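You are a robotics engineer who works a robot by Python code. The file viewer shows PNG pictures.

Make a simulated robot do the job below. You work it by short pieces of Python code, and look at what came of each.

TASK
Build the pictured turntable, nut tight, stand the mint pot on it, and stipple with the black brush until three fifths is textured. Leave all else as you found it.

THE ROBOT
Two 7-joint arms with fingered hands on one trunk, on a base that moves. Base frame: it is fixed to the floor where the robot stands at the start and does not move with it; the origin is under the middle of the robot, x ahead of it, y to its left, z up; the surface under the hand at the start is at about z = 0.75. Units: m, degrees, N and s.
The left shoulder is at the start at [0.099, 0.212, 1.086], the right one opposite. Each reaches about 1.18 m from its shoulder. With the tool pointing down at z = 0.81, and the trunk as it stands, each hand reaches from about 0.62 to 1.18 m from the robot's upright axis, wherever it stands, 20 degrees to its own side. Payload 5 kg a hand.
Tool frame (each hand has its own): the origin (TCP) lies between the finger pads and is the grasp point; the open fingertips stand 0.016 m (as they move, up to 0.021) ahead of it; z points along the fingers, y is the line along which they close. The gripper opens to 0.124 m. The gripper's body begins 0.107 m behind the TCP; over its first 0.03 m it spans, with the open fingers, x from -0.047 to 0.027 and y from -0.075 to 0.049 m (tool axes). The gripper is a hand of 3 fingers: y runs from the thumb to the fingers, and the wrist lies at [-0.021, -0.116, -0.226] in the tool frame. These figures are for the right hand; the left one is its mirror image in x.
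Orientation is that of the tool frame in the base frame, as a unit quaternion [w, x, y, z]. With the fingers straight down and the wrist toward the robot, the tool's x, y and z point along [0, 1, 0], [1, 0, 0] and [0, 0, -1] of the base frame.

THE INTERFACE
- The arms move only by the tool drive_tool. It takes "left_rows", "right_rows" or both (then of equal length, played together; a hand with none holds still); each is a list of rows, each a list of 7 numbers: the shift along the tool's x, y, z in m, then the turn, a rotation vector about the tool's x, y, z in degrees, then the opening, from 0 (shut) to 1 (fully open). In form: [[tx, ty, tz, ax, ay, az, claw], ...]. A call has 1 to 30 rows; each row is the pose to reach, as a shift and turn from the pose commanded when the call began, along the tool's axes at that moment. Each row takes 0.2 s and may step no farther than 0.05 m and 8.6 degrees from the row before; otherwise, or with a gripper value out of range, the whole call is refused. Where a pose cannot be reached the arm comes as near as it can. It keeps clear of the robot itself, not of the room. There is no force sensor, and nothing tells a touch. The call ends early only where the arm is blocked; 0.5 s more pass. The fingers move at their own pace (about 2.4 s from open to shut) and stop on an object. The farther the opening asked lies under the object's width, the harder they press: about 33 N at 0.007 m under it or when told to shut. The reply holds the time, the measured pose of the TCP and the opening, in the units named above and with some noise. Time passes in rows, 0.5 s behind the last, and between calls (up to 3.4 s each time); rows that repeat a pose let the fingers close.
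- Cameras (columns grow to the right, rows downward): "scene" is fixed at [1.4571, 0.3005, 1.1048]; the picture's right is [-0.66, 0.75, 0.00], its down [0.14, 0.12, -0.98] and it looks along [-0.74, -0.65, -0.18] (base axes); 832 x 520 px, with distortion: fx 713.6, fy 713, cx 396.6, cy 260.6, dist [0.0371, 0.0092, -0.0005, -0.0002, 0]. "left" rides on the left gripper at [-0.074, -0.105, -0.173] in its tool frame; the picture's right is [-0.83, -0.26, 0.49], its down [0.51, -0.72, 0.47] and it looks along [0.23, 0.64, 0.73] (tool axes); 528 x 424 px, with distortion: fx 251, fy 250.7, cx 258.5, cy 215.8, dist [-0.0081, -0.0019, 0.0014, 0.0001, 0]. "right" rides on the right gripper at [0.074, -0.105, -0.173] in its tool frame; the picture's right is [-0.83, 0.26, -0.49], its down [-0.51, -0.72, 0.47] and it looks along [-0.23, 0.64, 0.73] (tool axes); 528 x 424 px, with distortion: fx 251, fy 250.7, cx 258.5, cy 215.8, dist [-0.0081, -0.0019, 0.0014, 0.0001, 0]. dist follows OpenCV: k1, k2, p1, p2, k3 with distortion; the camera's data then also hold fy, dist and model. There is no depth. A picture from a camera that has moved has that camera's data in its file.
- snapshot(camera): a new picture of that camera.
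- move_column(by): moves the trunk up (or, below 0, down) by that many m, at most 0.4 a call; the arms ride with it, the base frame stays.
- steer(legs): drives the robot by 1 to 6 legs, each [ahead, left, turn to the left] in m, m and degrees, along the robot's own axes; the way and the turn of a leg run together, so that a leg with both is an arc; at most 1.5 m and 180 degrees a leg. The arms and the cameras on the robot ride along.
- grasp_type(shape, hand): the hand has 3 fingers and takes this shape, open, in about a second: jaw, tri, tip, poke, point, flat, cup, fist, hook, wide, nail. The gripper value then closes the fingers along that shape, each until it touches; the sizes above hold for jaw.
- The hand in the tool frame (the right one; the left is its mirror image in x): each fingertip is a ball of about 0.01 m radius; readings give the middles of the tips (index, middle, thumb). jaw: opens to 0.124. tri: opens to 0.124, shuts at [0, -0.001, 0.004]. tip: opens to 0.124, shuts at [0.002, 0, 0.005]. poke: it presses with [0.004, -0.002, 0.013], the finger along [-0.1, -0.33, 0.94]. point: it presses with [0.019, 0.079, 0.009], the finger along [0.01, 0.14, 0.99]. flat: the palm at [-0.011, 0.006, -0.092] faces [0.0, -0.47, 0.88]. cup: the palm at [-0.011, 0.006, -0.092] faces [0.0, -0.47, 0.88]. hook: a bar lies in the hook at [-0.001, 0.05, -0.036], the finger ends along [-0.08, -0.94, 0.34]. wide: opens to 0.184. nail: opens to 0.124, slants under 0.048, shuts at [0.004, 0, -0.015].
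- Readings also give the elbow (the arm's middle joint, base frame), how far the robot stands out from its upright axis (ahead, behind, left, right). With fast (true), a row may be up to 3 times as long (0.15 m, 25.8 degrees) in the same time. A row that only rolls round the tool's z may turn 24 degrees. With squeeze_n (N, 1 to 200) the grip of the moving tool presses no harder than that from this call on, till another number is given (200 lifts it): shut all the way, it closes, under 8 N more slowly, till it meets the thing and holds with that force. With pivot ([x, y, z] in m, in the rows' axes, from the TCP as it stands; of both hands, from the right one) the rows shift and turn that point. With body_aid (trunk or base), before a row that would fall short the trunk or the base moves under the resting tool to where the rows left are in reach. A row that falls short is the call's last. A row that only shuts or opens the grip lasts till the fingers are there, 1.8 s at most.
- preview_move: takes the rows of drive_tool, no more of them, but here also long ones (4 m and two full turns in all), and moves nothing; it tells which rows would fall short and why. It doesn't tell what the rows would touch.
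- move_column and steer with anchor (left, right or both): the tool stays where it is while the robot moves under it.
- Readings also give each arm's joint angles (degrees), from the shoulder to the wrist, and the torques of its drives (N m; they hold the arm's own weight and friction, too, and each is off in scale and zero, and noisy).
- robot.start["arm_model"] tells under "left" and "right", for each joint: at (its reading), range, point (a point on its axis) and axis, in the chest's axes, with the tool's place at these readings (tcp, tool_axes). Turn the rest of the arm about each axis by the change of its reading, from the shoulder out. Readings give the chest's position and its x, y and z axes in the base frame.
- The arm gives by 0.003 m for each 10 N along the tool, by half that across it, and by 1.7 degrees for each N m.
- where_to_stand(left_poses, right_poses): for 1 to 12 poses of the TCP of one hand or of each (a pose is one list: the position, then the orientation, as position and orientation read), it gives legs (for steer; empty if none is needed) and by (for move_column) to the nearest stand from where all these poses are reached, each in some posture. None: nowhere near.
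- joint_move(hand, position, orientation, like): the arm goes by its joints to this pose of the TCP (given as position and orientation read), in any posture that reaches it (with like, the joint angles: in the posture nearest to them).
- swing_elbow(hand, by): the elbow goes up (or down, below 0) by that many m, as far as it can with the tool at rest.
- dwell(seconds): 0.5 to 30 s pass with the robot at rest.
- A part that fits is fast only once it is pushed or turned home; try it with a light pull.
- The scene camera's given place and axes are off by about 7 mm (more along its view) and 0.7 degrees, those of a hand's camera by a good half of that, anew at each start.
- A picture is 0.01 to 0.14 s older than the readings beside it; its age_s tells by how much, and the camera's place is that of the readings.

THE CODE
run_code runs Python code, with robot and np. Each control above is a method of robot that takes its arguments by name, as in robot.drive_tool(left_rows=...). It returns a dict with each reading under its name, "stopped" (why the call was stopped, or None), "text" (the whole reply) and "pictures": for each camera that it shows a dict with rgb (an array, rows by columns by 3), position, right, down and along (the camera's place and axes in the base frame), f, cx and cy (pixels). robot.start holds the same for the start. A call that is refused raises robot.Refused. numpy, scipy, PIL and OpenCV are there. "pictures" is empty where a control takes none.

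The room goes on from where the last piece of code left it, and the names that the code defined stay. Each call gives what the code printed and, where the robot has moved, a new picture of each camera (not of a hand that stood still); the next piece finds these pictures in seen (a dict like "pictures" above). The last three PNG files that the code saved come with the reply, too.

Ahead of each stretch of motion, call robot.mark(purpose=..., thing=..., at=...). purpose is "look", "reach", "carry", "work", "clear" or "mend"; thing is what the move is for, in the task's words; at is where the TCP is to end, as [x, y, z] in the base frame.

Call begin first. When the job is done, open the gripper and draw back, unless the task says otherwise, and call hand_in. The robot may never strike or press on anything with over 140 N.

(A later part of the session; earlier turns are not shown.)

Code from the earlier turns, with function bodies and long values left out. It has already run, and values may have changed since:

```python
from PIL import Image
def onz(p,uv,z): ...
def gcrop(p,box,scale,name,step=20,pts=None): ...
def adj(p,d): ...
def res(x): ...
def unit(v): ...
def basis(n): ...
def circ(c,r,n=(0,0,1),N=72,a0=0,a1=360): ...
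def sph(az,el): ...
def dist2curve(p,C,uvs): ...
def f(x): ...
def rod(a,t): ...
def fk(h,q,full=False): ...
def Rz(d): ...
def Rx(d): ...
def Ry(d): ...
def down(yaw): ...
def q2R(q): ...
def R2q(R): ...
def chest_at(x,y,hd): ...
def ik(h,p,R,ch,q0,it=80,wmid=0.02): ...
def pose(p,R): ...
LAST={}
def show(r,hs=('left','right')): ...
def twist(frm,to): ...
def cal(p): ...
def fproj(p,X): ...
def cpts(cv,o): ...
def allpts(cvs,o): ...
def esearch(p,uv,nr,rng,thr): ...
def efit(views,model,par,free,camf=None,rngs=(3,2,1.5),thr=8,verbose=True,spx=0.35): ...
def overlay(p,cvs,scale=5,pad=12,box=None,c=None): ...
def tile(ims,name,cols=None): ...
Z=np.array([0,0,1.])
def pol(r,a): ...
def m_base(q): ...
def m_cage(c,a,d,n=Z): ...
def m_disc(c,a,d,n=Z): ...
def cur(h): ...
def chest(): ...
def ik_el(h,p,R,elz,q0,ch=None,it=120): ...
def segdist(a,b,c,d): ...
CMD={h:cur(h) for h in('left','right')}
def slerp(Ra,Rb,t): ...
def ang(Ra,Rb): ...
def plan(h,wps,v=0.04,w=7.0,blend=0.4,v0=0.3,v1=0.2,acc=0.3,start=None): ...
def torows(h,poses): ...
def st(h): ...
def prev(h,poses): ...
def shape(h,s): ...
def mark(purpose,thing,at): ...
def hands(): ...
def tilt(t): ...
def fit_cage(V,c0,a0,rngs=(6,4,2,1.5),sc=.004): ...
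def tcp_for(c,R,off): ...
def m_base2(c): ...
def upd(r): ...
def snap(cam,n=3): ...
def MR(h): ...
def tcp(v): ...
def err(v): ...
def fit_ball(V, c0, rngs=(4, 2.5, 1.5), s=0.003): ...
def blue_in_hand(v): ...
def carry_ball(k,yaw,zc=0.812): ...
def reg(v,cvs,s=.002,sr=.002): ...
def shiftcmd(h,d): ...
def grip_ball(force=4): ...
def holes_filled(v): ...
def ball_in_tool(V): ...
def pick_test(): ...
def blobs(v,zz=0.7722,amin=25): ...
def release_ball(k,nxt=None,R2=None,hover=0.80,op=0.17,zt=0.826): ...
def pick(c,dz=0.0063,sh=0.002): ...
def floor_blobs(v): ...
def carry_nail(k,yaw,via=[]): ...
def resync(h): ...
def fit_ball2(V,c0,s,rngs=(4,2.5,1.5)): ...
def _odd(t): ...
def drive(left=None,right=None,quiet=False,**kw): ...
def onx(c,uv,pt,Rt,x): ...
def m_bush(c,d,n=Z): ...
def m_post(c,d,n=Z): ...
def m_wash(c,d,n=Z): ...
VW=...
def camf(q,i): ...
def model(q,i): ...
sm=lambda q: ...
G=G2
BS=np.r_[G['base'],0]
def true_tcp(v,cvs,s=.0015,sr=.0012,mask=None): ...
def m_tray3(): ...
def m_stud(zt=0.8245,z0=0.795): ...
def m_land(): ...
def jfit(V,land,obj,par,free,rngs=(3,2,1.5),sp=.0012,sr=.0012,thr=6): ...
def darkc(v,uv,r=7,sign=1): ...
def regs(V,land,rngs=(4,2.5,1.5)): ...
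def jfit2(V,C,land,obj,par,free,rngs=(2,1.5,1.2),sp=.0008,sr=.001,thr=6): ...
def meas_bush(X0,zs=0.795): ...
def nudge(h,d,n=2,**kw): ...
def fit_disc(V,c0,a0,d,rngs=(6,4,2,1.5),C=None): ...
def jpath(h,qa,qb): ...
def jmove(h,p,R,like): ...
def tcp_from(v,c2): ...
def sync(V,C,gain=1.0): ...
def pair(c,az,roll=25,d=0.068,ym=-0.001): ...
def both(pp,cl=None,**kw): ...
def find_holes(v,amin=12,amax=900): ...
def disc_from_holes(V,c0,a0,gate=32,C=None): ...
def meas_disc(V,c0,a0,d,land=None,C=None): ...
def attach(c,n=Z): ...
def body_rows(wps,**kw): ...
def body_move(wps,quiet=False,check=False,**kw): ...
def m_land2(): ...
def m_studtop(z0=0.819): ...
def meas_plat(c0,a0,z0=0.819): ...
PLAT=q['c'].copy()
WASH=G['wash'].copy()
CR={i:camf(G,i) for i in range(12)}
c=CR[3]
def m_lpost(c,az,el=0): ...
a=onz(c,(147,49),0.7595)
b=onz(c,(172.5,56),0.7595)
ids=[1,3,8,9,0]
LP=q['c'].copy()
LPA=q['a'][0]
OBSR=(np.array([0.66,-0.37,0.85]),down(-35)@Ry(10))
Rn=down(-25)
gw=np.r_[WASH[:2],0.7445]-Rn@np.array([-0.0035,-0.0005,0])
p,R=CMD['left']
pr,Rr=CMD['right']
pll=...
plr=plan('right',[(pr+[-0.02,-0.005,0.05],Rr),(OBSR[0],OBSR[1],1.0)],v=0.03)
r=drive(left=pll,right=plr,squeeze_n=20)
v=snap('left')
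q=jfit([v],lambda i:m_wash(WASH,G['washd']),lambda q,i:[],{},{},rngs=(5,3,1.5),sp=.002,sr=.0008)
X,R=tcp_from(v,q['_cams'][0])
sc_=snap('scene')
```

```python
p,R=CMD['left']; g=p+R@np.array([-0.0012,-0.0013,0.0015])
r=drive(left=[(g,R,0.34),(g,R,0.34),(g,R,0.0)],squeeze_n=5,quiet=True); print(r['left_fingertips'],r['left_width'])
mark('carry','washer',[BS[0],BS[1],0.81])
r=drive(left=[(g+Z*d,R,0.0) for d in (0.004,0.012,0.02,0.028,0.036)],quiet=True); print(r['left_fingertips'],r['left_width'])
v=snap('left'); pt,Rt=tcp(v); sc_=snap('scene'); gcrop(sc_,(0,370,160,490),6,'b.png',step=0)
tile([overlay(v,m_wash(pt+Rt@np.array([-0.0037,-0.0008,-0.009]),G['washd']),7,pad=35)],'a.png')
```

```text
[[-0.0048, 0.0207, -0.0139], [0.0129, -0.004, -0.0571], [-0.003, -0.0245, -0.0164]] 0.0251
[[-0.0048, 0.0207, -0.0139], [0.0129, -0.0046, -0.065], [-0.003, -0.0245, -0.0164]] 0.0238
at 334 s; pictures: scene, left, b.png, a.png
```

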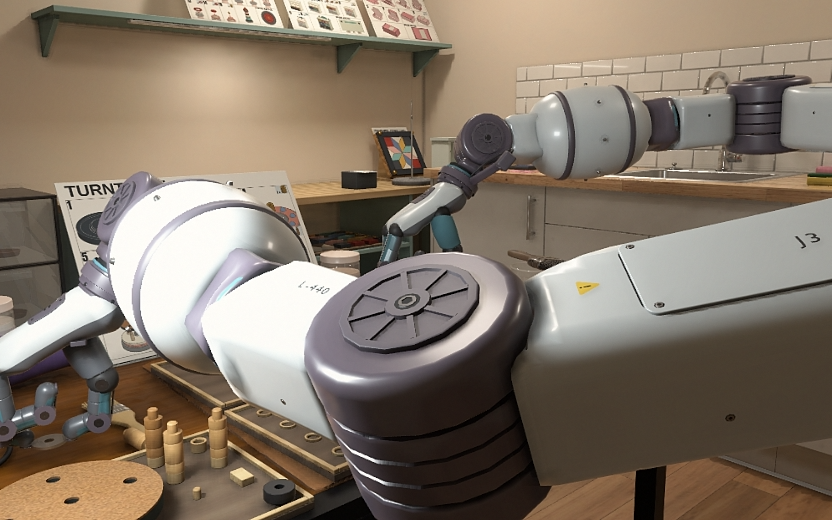

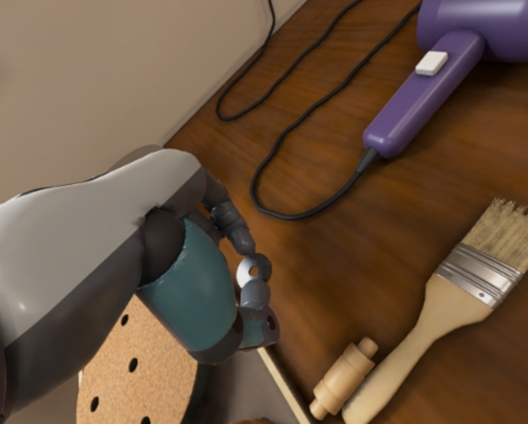

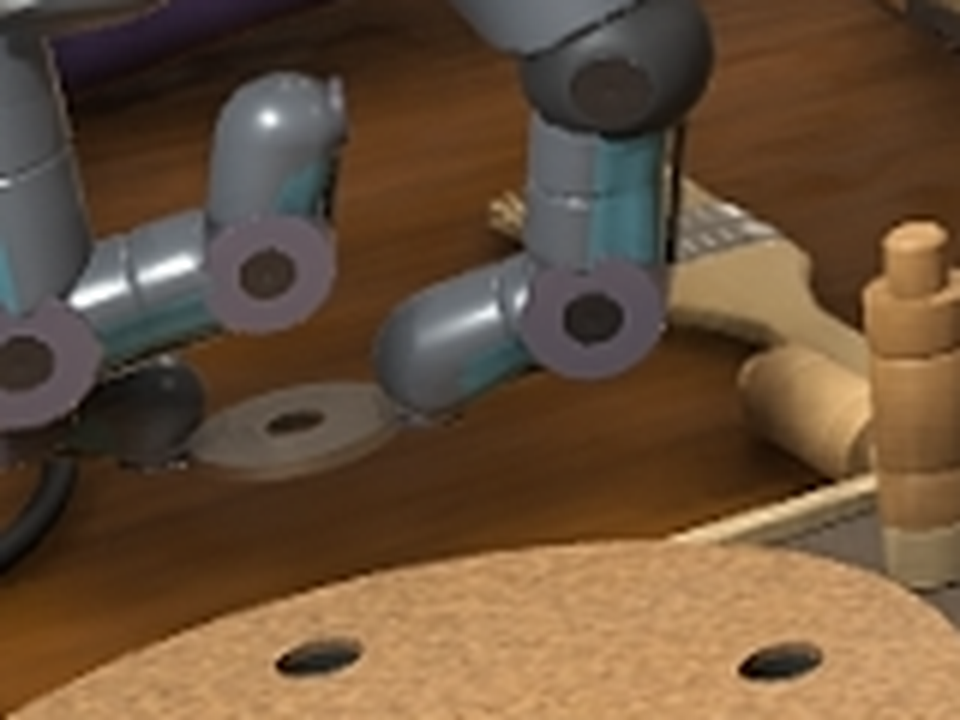

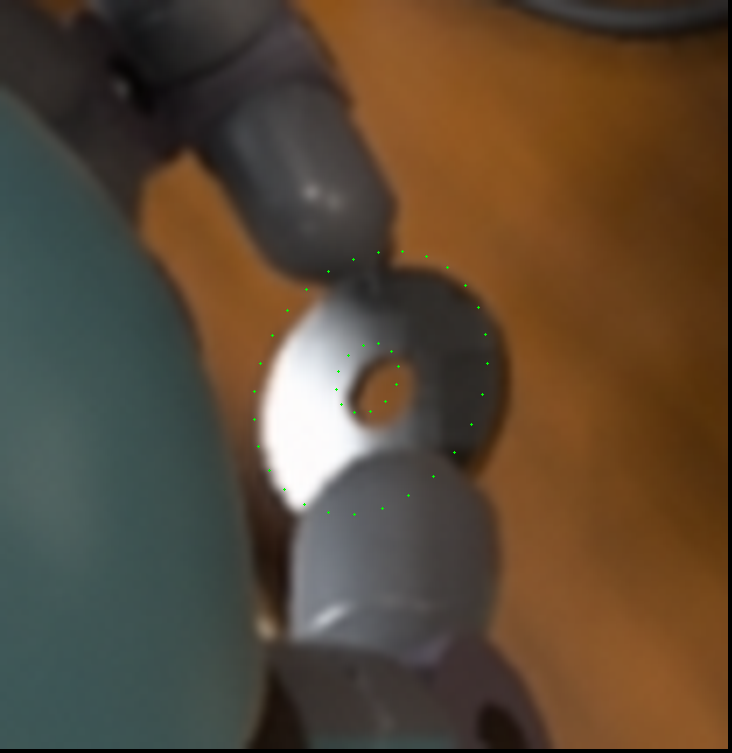

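```python
c0=pt+Rt@np.array([-0.0045,-0.002,-0.007])
q=jfit([v,sc_],lambda i:[],lambda q,i:m_wash(q['c'],G['washd'],tilt(q['t'])),dict(c=c0,t=[0,0]),dict(c=.003,t=.1),rngs=(4,3,2,1.5))
Xt,Rt=tcp_from(v,q['_cams'][0]); owa=Rt.T@(q['c']-Xt); nwa=Rt.T@tilt(q['t']); print(owa,nwa,np.degrees(q['t']))
tile([overlay(vv,m_wash(q['c'],G['washd'],tilt(q['t'])),10,pad=10,c=c) for vv,c in zip([v,sc_],q['_cams'])],'b.png')
p,R=CMD['left']; R2=down(-98); BS0=BS.copy(); BS=BS+[0,-0.0008,0]
tg=np.r_[BS[:2],0.836]-R2@owa
drive(left=plan('left',[(np.r_[p[:2]+[-0.01,-0.005],0.86],R),(tg+[0.03,0,0.04],R2),(tg+Z*0.015,R2),(tg,R2)],v=0.035,w=6,v1=0.1,acc=0.25)); print(LAST['left_fingertips'])
V=hands()
tile([overlay(vv,m_wash(np.r_[BS[:2],0.836],G['washd'])+m_studtop(0.81),10,pad=16) for vv in V],'a.png')
```

```text
fit: [('left', 30, 40, 0.2), ('scene', 40, 40, 0.1)]
[-0.0041 -0.0027 -0.0082] [ 0.0023  0.0101 -0.9999] [ 0.582  -0.0151]
t=338.0 left at [ 0.7922 -0.2525  0.8277] err mm [-0.2 -1.2 -0.1] deg [ 0.1 -0.1  0.1] w 0.0233 q [104.  28. -67. 108.  45. -84.  51.] el [1.19 0.09 0.94]
[[-0.0048, 0.0207, -0.0139], [0.0129, -0.0046, -0.065], [-0.0027, -0.0255, -0.016]]
at 338 s; pictures: scene, left, b.png, a.png
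```

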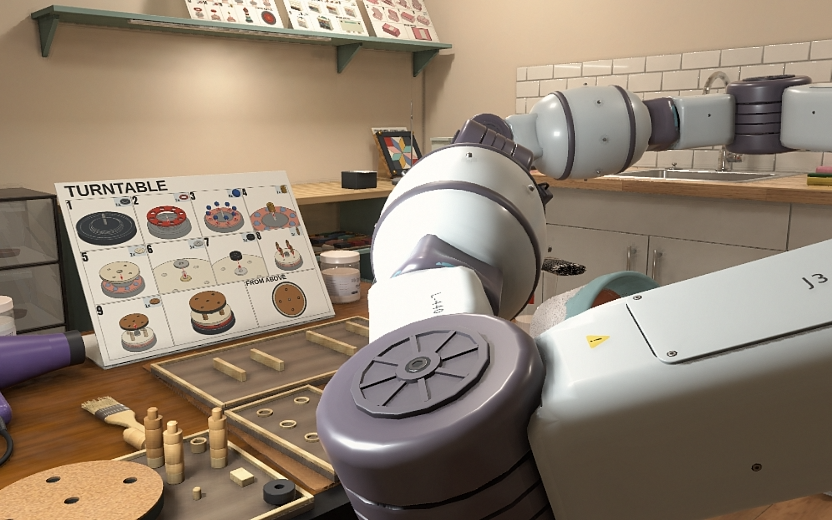

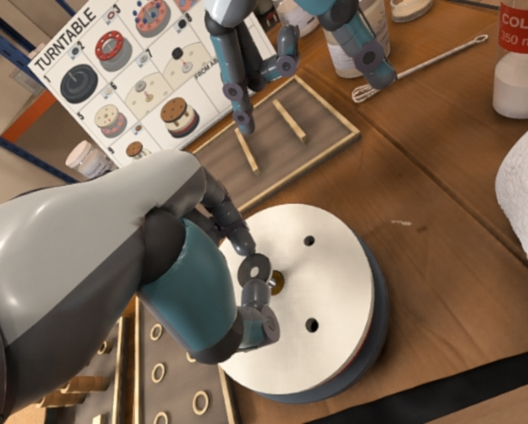

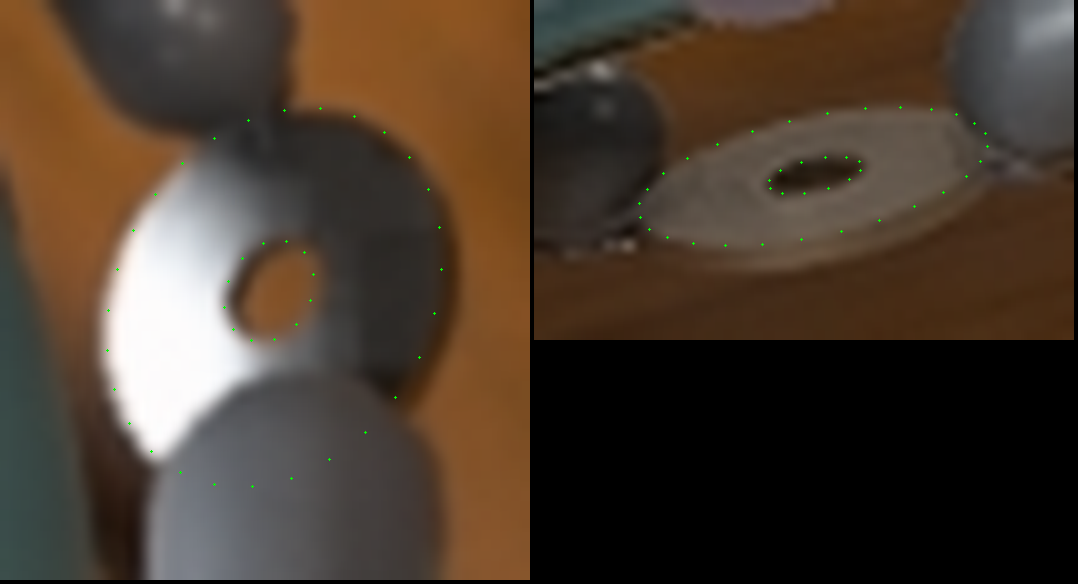

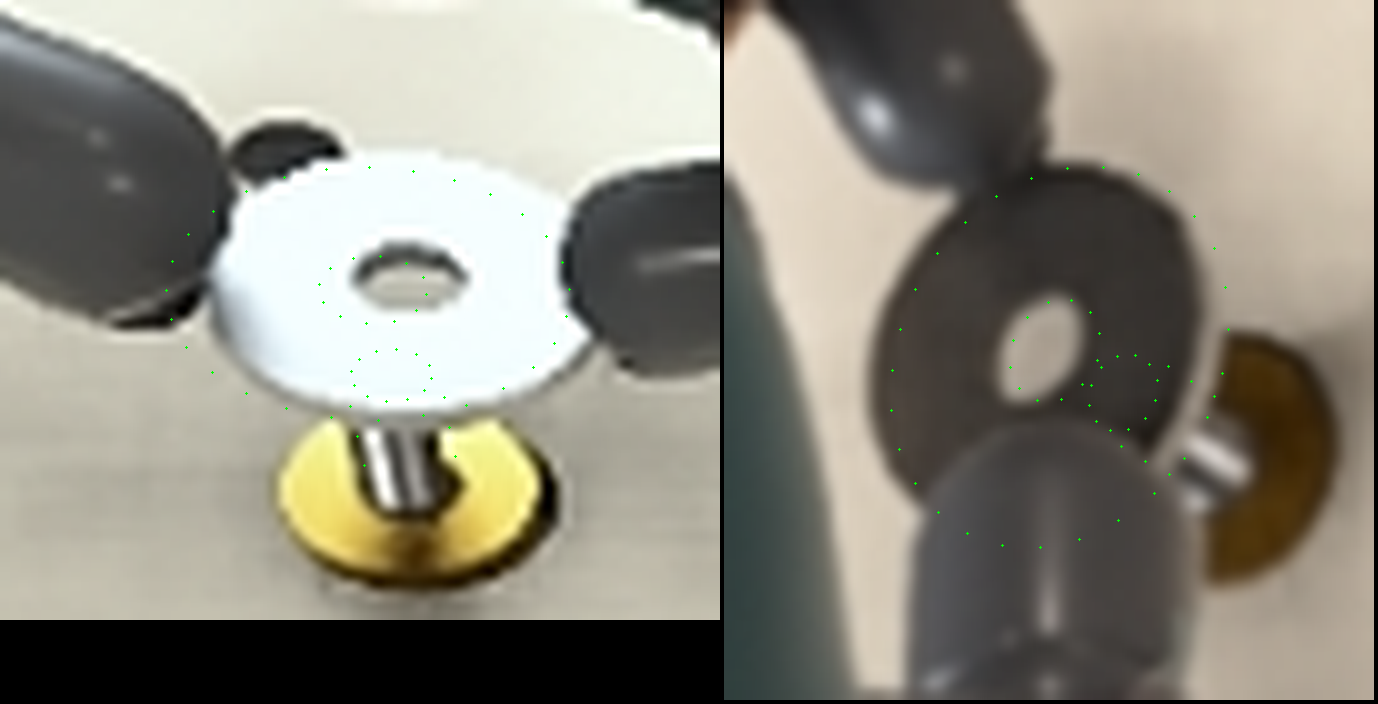

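```python
V=hands()
Image.fromarray(np.hstack([V[0]['rgb'],V[1]['rgb']])).resize((2112,848),Image.LANCZOS).save('a.png')
cw=CMD['left'][0]+CMD['left'][1]@owa
print(cw)
tile([overlay(v,m_wash(cw,G['washd'])+m_studtop(0.812),10,pad=25) for v in V],'b.png')
```

```text
[ 0.7887 -0.2481  0.836 ]
at 338 s; pictures: b.png
```

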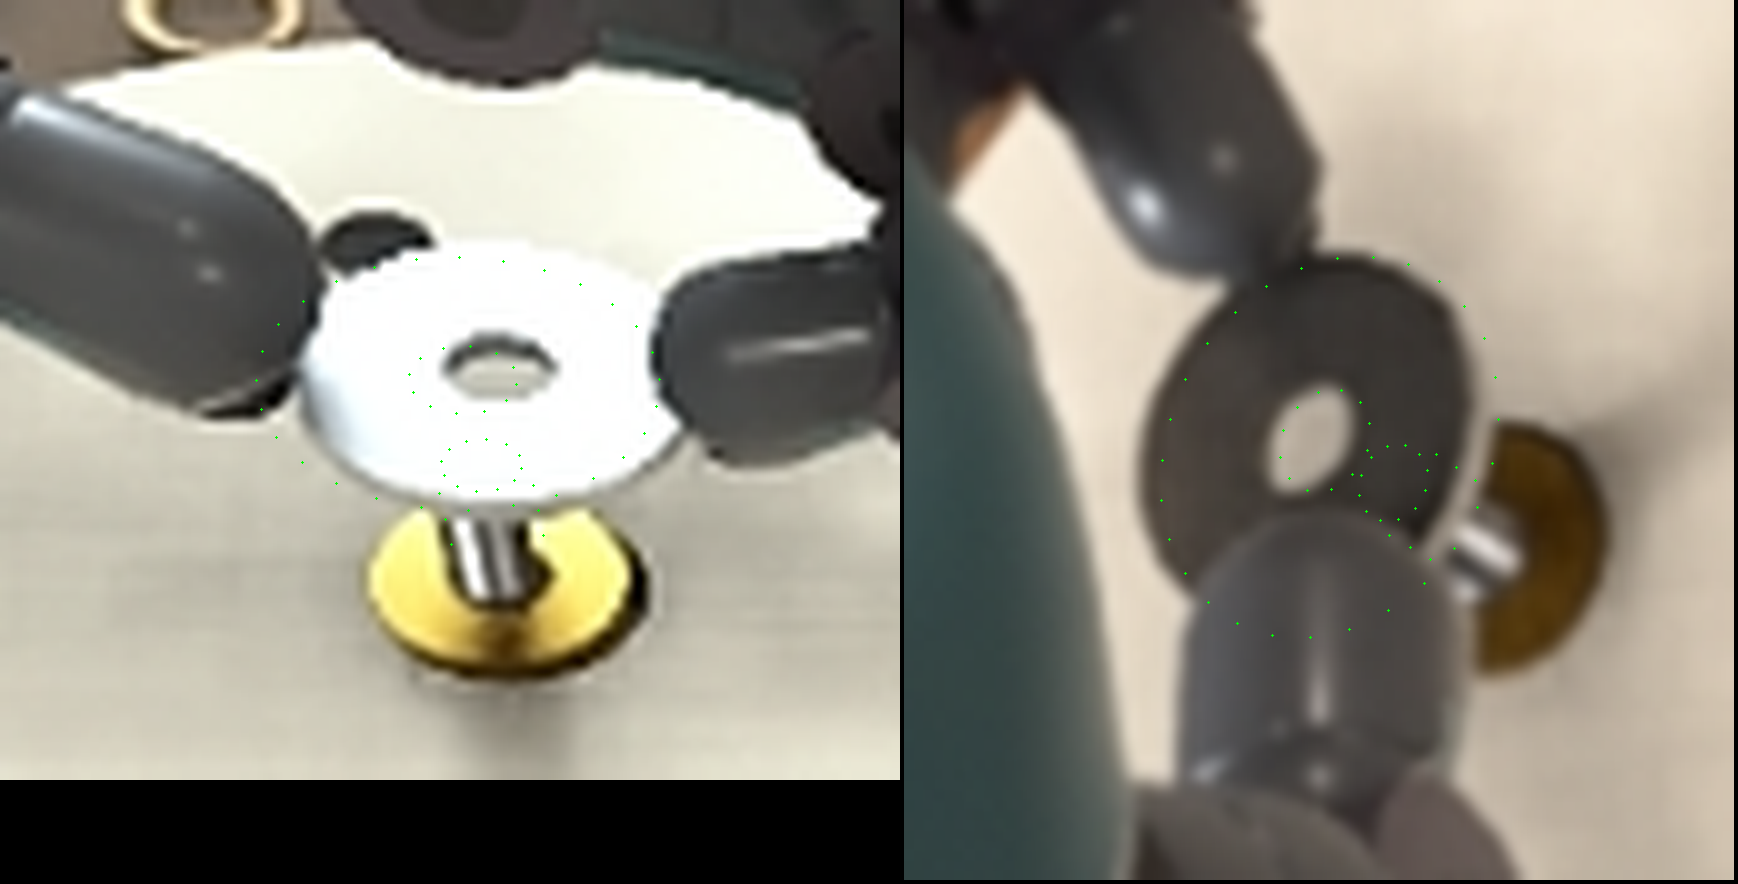

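```python
def l_top(i): return [('c',BS+Z*0.807,Z,0.011,'all',30),('c',PLAT,Z,0.082,(95,265),40),('c',PLAT-Z*0.0119,Z,0.082,'near',30)]+m_land2()
def meas_wash(c0):
    V=hands()
    q0=regs(V,l_top,rngs=(3,2,1.5))
    q=jfit2(V,q0['_cams'],l_top,lambda q,i:m_wash(q['c'],G['washd'],tilt(q['t'])),dict(c=c0,t=[0,0]),dict(c=.003,t=.05),rngs=(3,2,1.5,1.2))
    print('washer-axis',((q['c']-BS)*1000).round(1),'tilt',np.degrees(q['t']).round(1),q['_sd']['c'])
    tile([overlay(v,m_wash(q['c'],G['washd'],tilt(q['t']))+l_top(0)[:1]+m_studtop(0.809),10,pad=15,c=c) for v,c in zip(V,q['_cams'])],'b.png')
    return q,V
q,V=meas_wash(cw+np.array([-0.001,-0.0015,0.001]))
print(BS,PLAT)
```

```text
fit: [('right', 128, 164, 0.18), ('left', 92, 164, 0.31)]
fit: [('right', 157, 204, 0.19), ('left', 113, 204, 0.24)]
washer-axis [  1.1  -3.2 835.6] tilt [-1.3 -0.9] [0.0003 0.0002 0.0004]
[ 0.7887 -0.2481  0.    ] [ 0.7885 -0.2491  0.8056]
at 338 s; pictures: b.png
```

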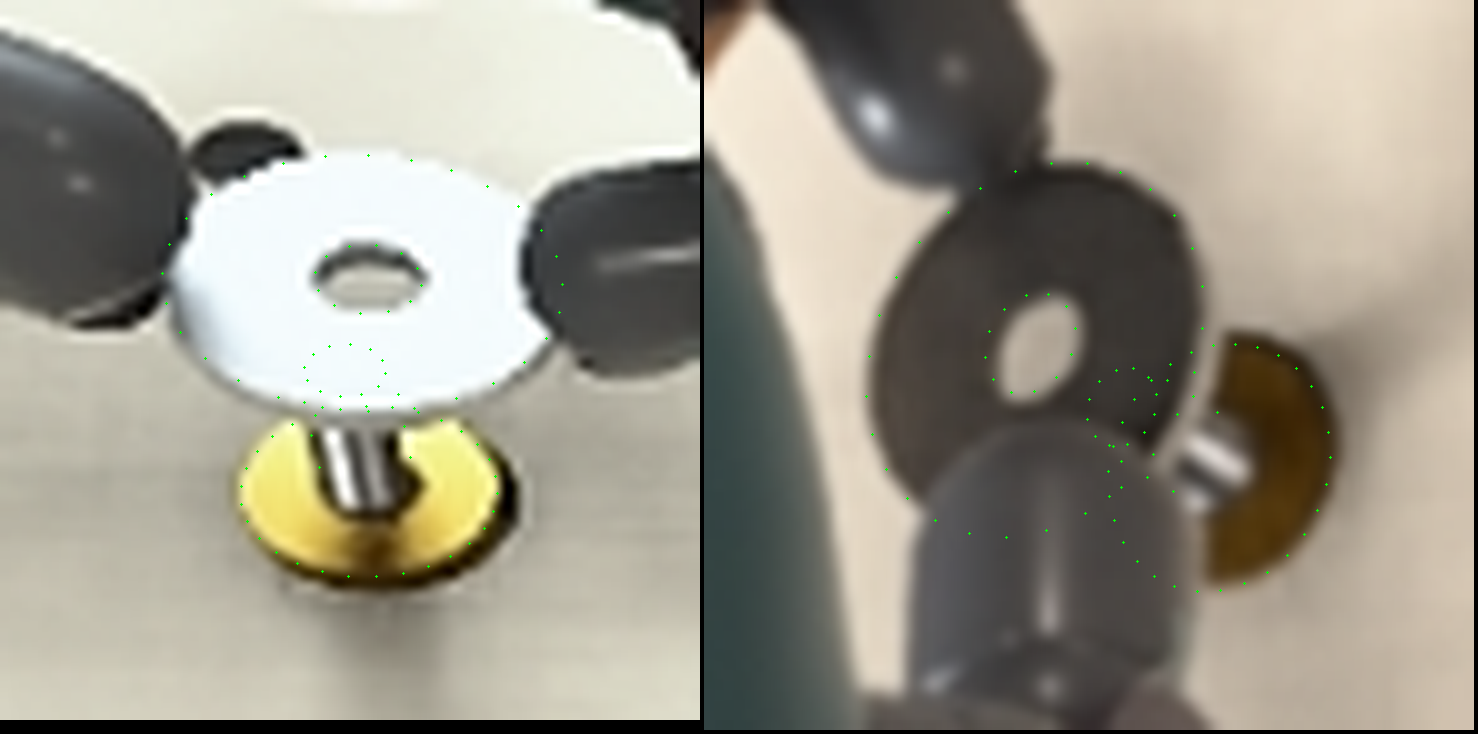

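```python
mark('carry','washer',CMD['left'][0]+np.array([-0.001,0.003,-0.025]))
nudge('left',(-0.0011,0.0030,-0.0065),2)
q,V=meas_wash(BS+Z*0.829)
```

```text
fit: [('right', 130, 164, 0.19), ('left', 82, 164, 0.32)]
fit: [('right', 154, 204, 0.17), ('left', 102, 204, 0.24)]
washer-axis [  0.4   0.3 829.8] tilt [-0.9 -1.3] [0.0003 0.0002 0.0004]
at 339 s; pictures: scene, left, b.png
```

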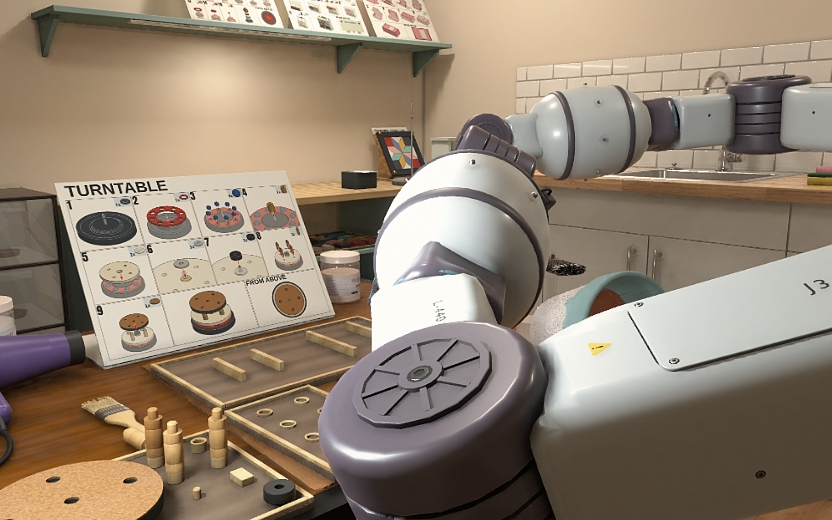

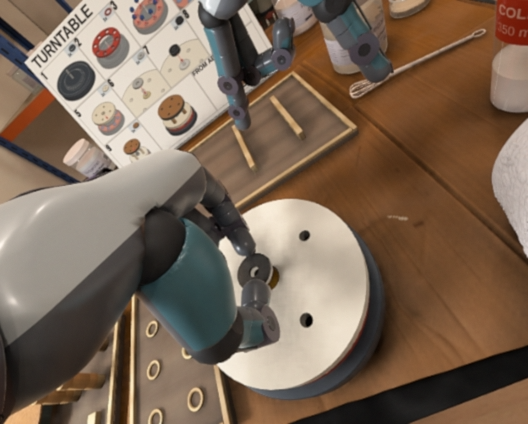

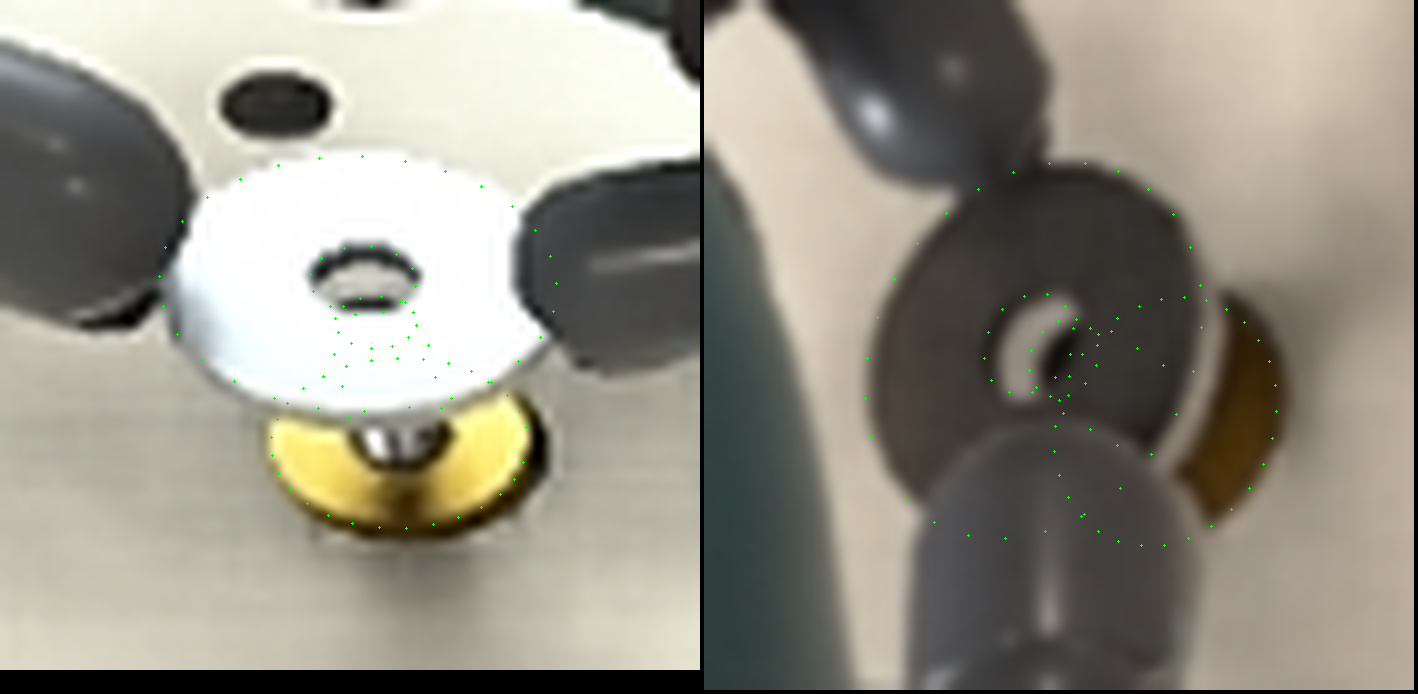

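```python
nudge('left',(-0.0004,-0.0001,-0.010),4)
q,V=meas_wash(BS+Z*0.820)
```

```text
fit: [('right', 116, 164, 0.23), ('left', 84, 164, 0.31)]
fit: [('right', 128, 204, 0.2), ('left', 108, 204, 0.26)]
washer-axis [ -0.1   0.1 819.2] tilt [-1.1 -1.4] [0.0003 0.0002 0.0004]
at 340 s; pictures: scene, left, b.png
```

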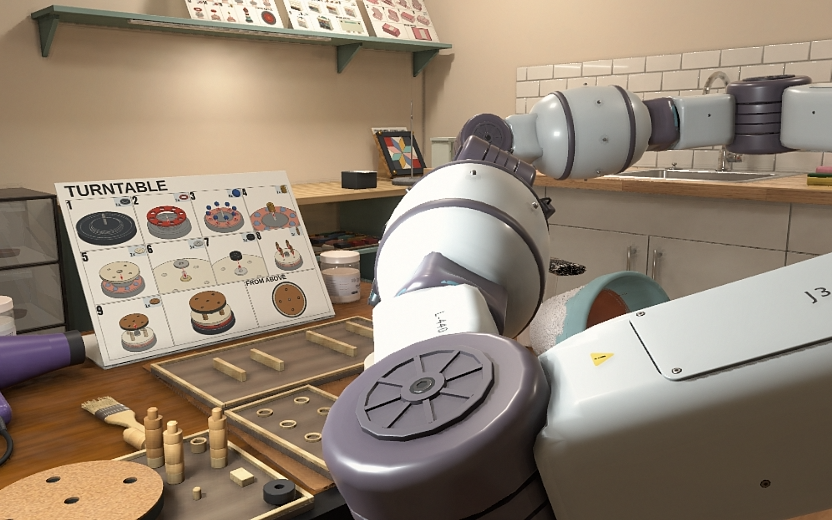

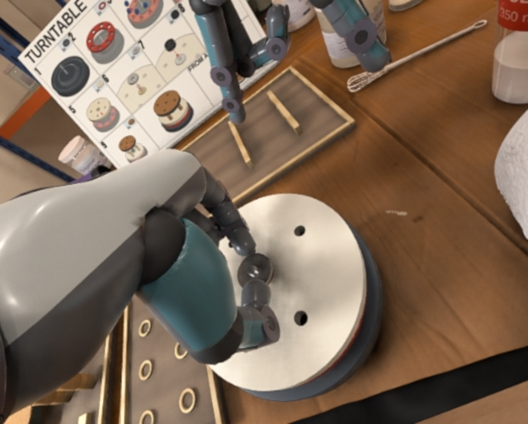

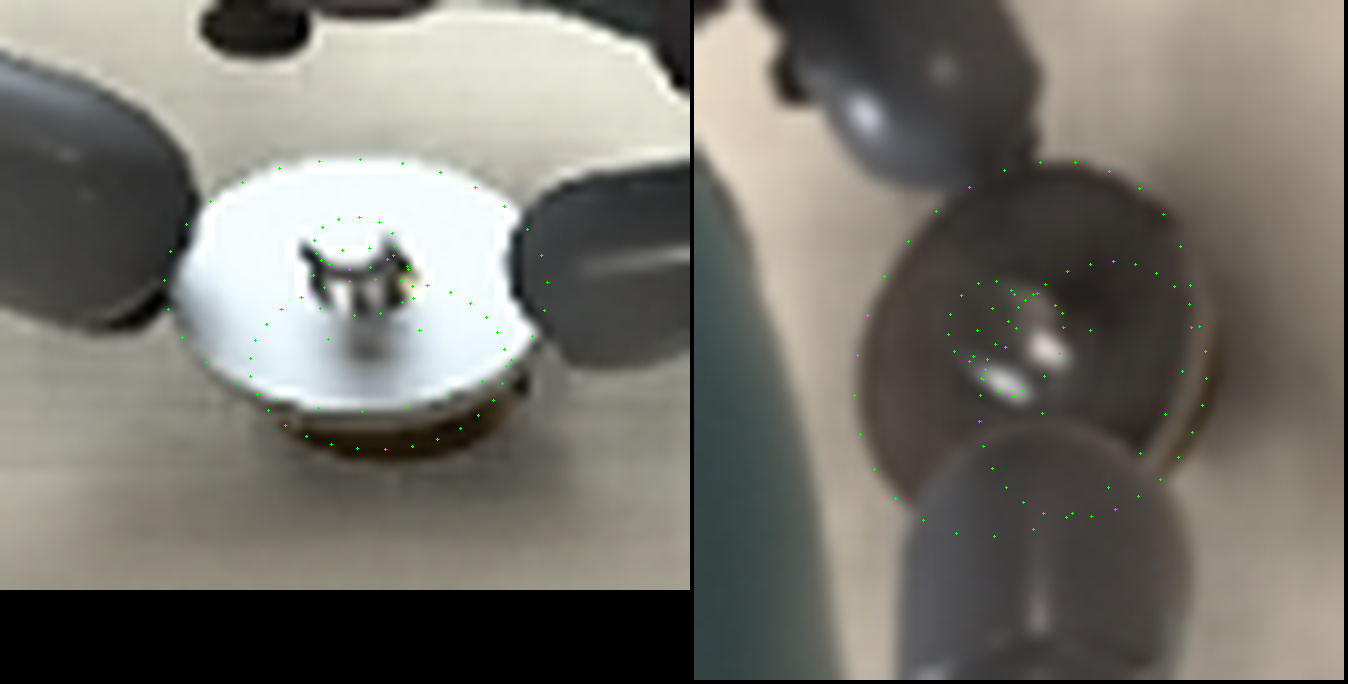

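```python
print(LAST['left_fingertips'],LAST['left_width'])
p,R=CMD['left']
mark('carry','washer',p-Z*0.0085)
drive(left=plan('left',[(p-Z*0.0085,R,0.0)],v=0.004),quiet=True)
mark('clear','washer',p+Z*0.03)
p,R=CMD['left']
drive(left=[(p,R,0.34)],squeeze_n=20)
print(LAST['left_fingertips'],LAST['left_width'])
V=hands(); S=snap('scene')
tile([overlay(v,m_wash(BS+Z*0.8094,G['washd'])+m_studtop(0.812),10,pad=20) for v in V],'b.png')
gcrop(S,(130,390,340,520),7,'a.png',step=0,pts=fproj(cal(S),allpts(m_bush(G['nut'],G['nutd']),S['position'])[0]))
```

```text
[[-0.0048, 0.0207, -0.0139], [0.0129, -0.0046, -0.065], [-0.0027, -0.0255, -0.016]] 0.0233
t=342.5 left at [ 0.791  -0.2488  0.8027] err mm [ 0.1 -0.4 -0.1] deg [ 0.1 -0.1  0.1] w 0.041 q [103.  28. -69. 108.  44. -82.  52.] el [1.19 0.1  0.92]
[[-0.0042, 0.0311, -0.0137], [0.0133, -0.0043, -0.0577], [-0.0032, -0.0322, -0.0159]] 0.041
at 343 s; pictures: scene, left, b.png, a.png
```

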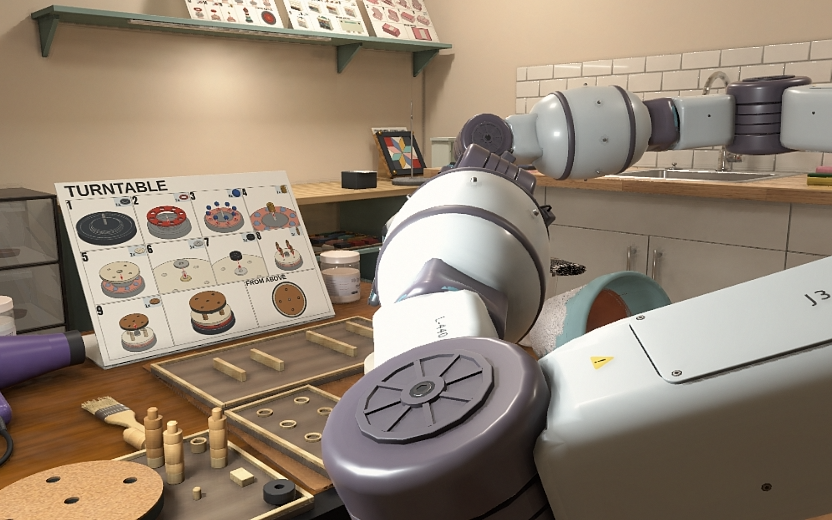

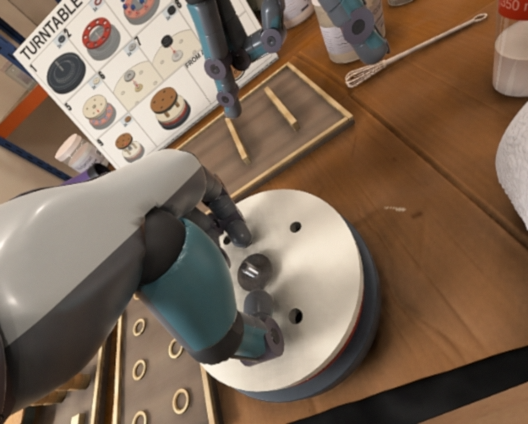

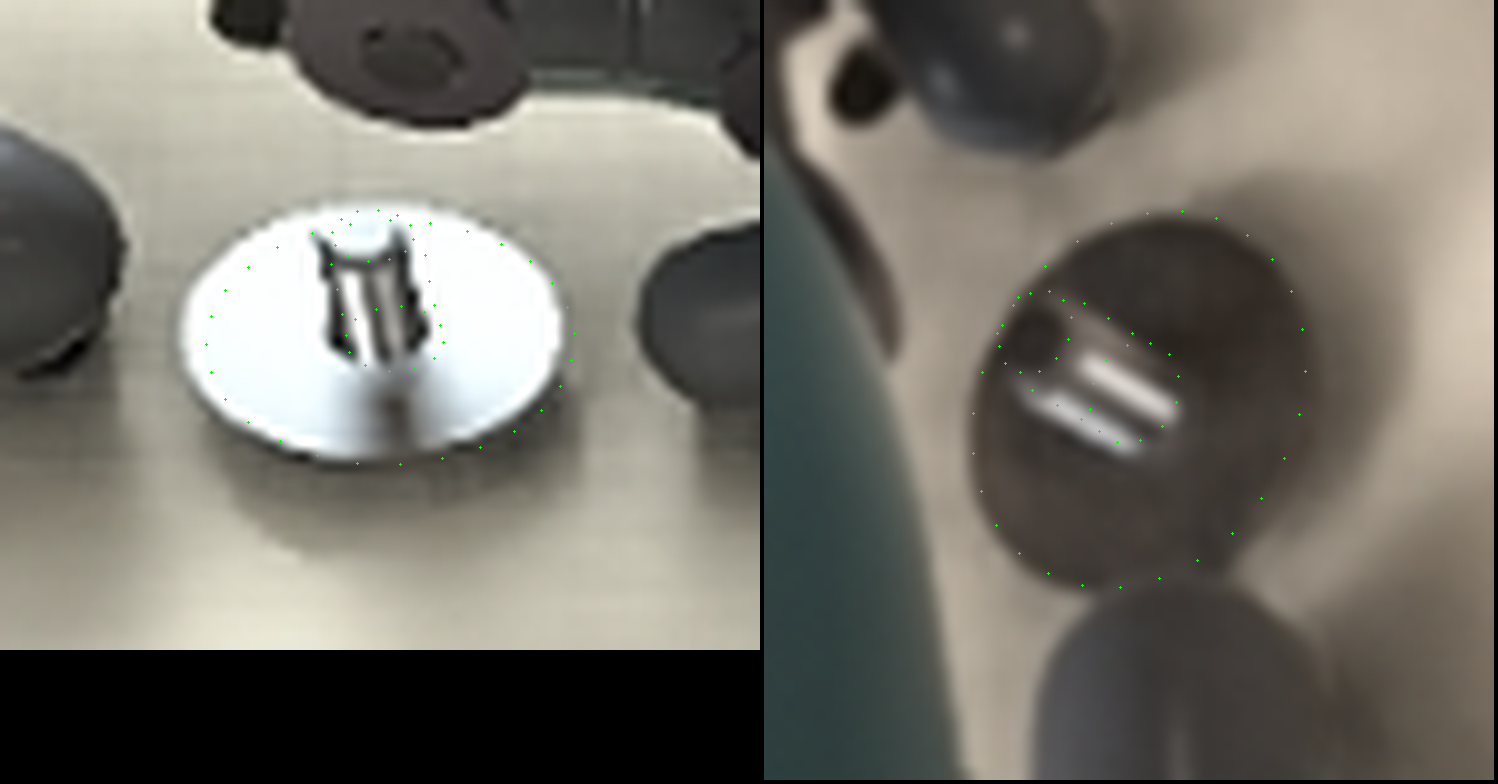

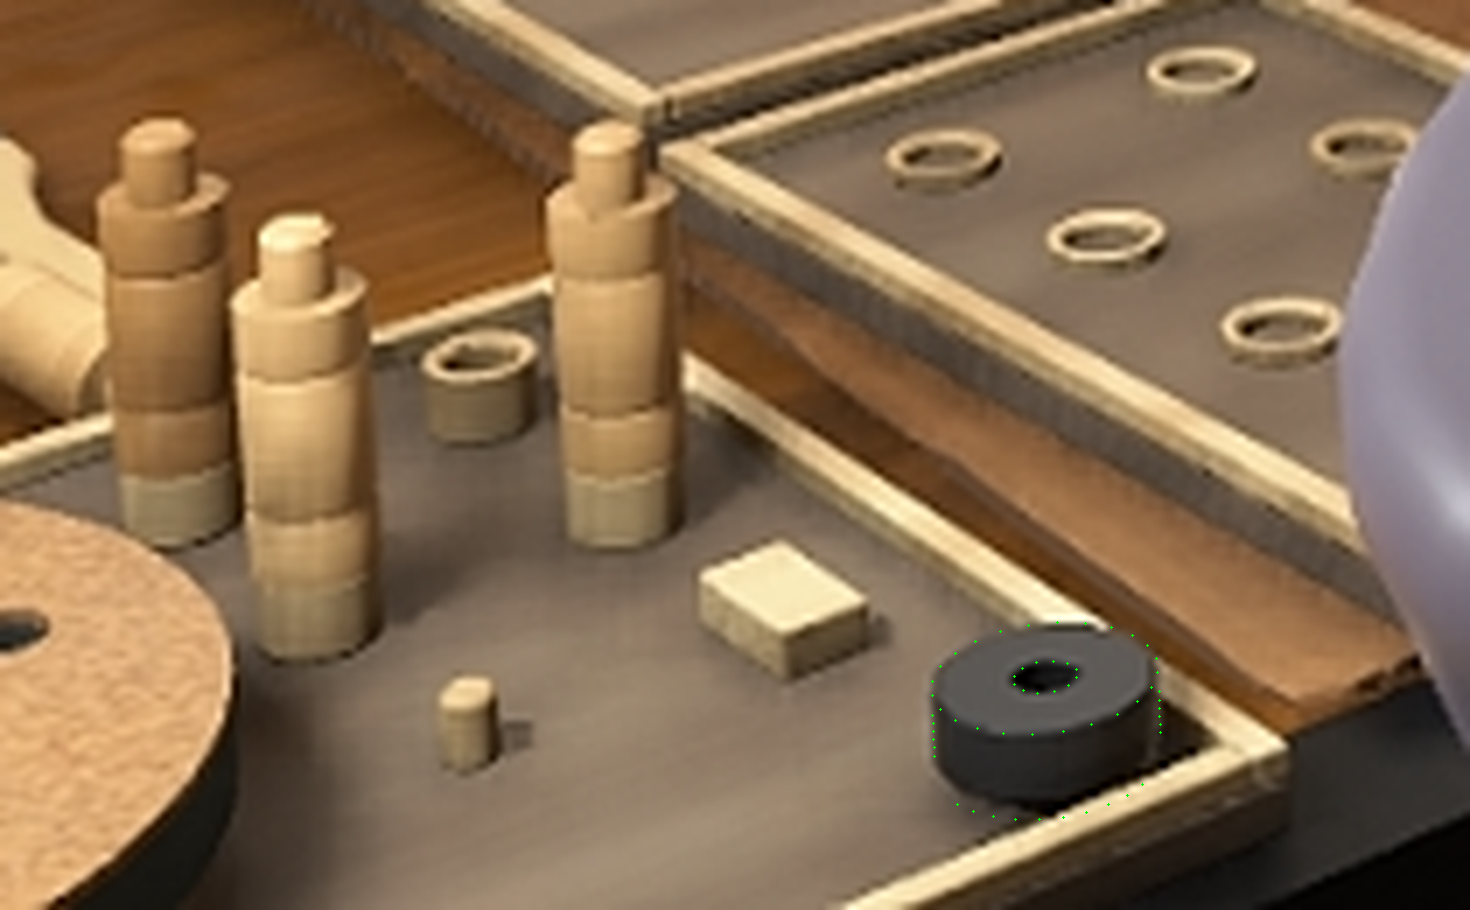

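```python
p,R=CMD['left']
Rn=down(-55); onut=np.array([-0.0038,-0.001,0]); pn=G['nut']-Rn@onut; pn[2]=0.7575
P_=plan('left',[(p+Z*0.05,R,0.34),(pn+Z*0.085+np.array([-0.02,0,0]),Rn,0.34),(pn+Z*0.025,Rn,0.34)],v=0.04)
prev('left',P_)
mark('reach','nut',pn)
drive(left=P_)
vl=snap('left'); S=snap('scene')
tile([overlay(vl,m_bush(G['nut'],[0.0148,0.0042,0.010]),8,pad=40),overlay(S,m_bush(G['nut'],[0.0148,0.0042,0.010]),6,pad=45)],'b.png')
```

```text
every row is in reach
left fingertips at the last pose, as now bent (base frame): [[1.094, -0.221, 0.797], [1.088, -0.183, 0.841], [1.059, -0.169, 0.799]]
t=345.6 left at [ 1.0808 -0.1934  0.7824] err mm [ 1.9 -1.5 -0.1] deg [ 0.1  0.3 -0.2] w 0.0406 q [ 95.  51. -62. 114.  38. -92.  75.] el [1.31 0.25 0.94]
at 346 s; pictures: scene, left, b.png
```

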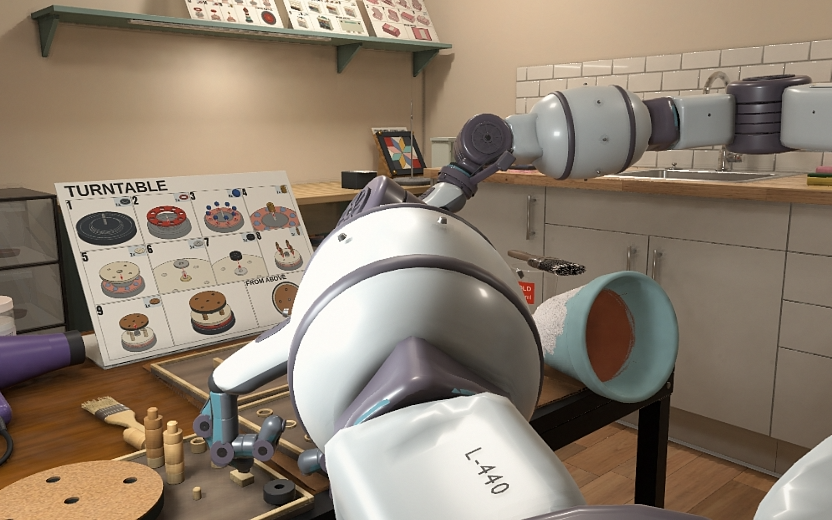

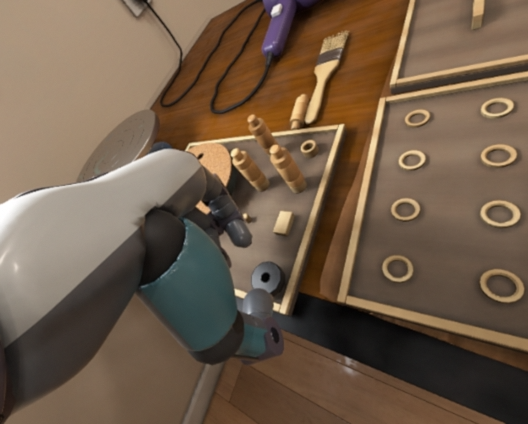

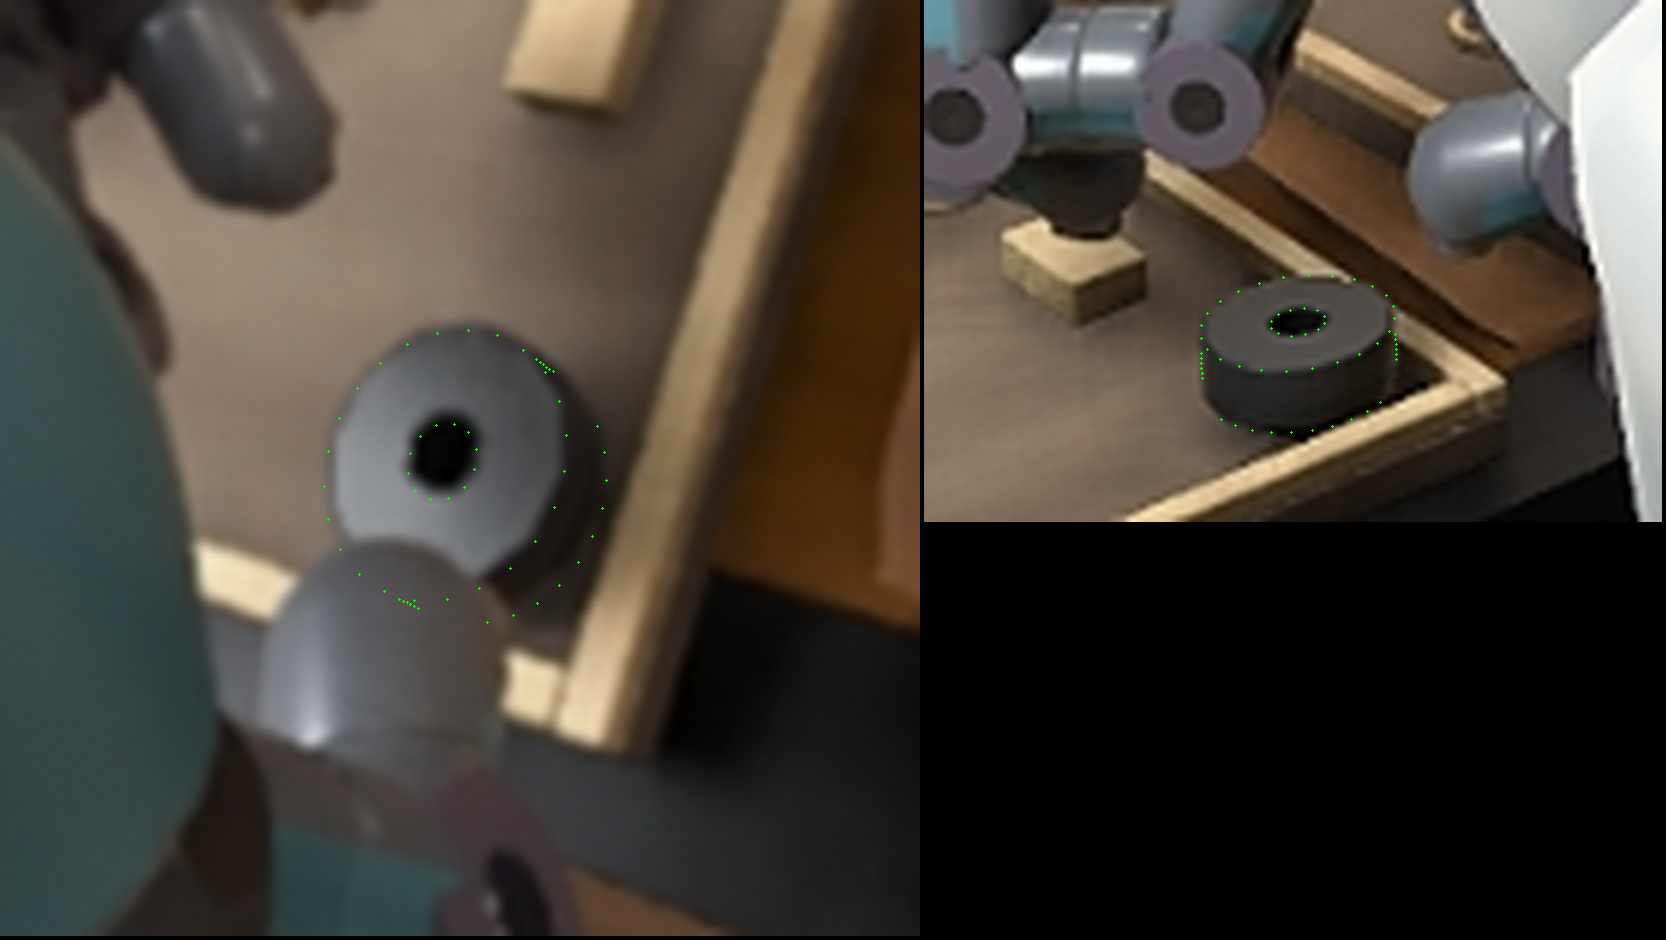

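```python
G['nutd']=np.array([0.0146,0.0042,0.010]); P9={'left':vl,'scene':S}
land=lambda i:m_bush(G['nut'],G['nutd'])[:2]+sum([m_post(t,G['postd']) for t in G['posts']],[])
q=regs([vl],land,rngs=(2.5,1.5,1.2)); C9=q['_cams'][0]
sync([vl],[C9])
p,R=CMD['left']
drive(left=plan('left',[(pn+Z*0.012,R,0.34),(pn,R,0.34)],v=0.01),quiet=True)
drive(left=[(pn,R,0.0)],squeeze_n=8)
print(LAST['left_fingertips'],LAST['left_width'])
vl=snap('left'); S=snap('scene')
tile([overlay(vl,m_bush(G['nut'],G['nutd']),8,pad=30),overlay(S,m_bush(G['nut'],G['nutd']),8,pad=35)],'b.png')
```

```text
fit: [('left', 110, 126, 0.28)]
left true-cmd [ 2.1 -0.5  0.5] [ 0.1   0.21 -0.17]
t=348.9 left at [ 1.0777 -0.1929  0.7579] err mm [-1.2 -1.   0.4] deg [ 0.1  0.3 -0.2] w 0.0229 q [ 94.  51. -63. 114.  36. -91.  76.] el [1.32 0.25 0.93]
[[-0.0044, 0.0192, -0.0137], [0.0127, -0.0037, -0.0646], [-0.0032, -0.0241, -0.0162]] 0.0229
at 349 s; pictures: scene, left, b.png
```

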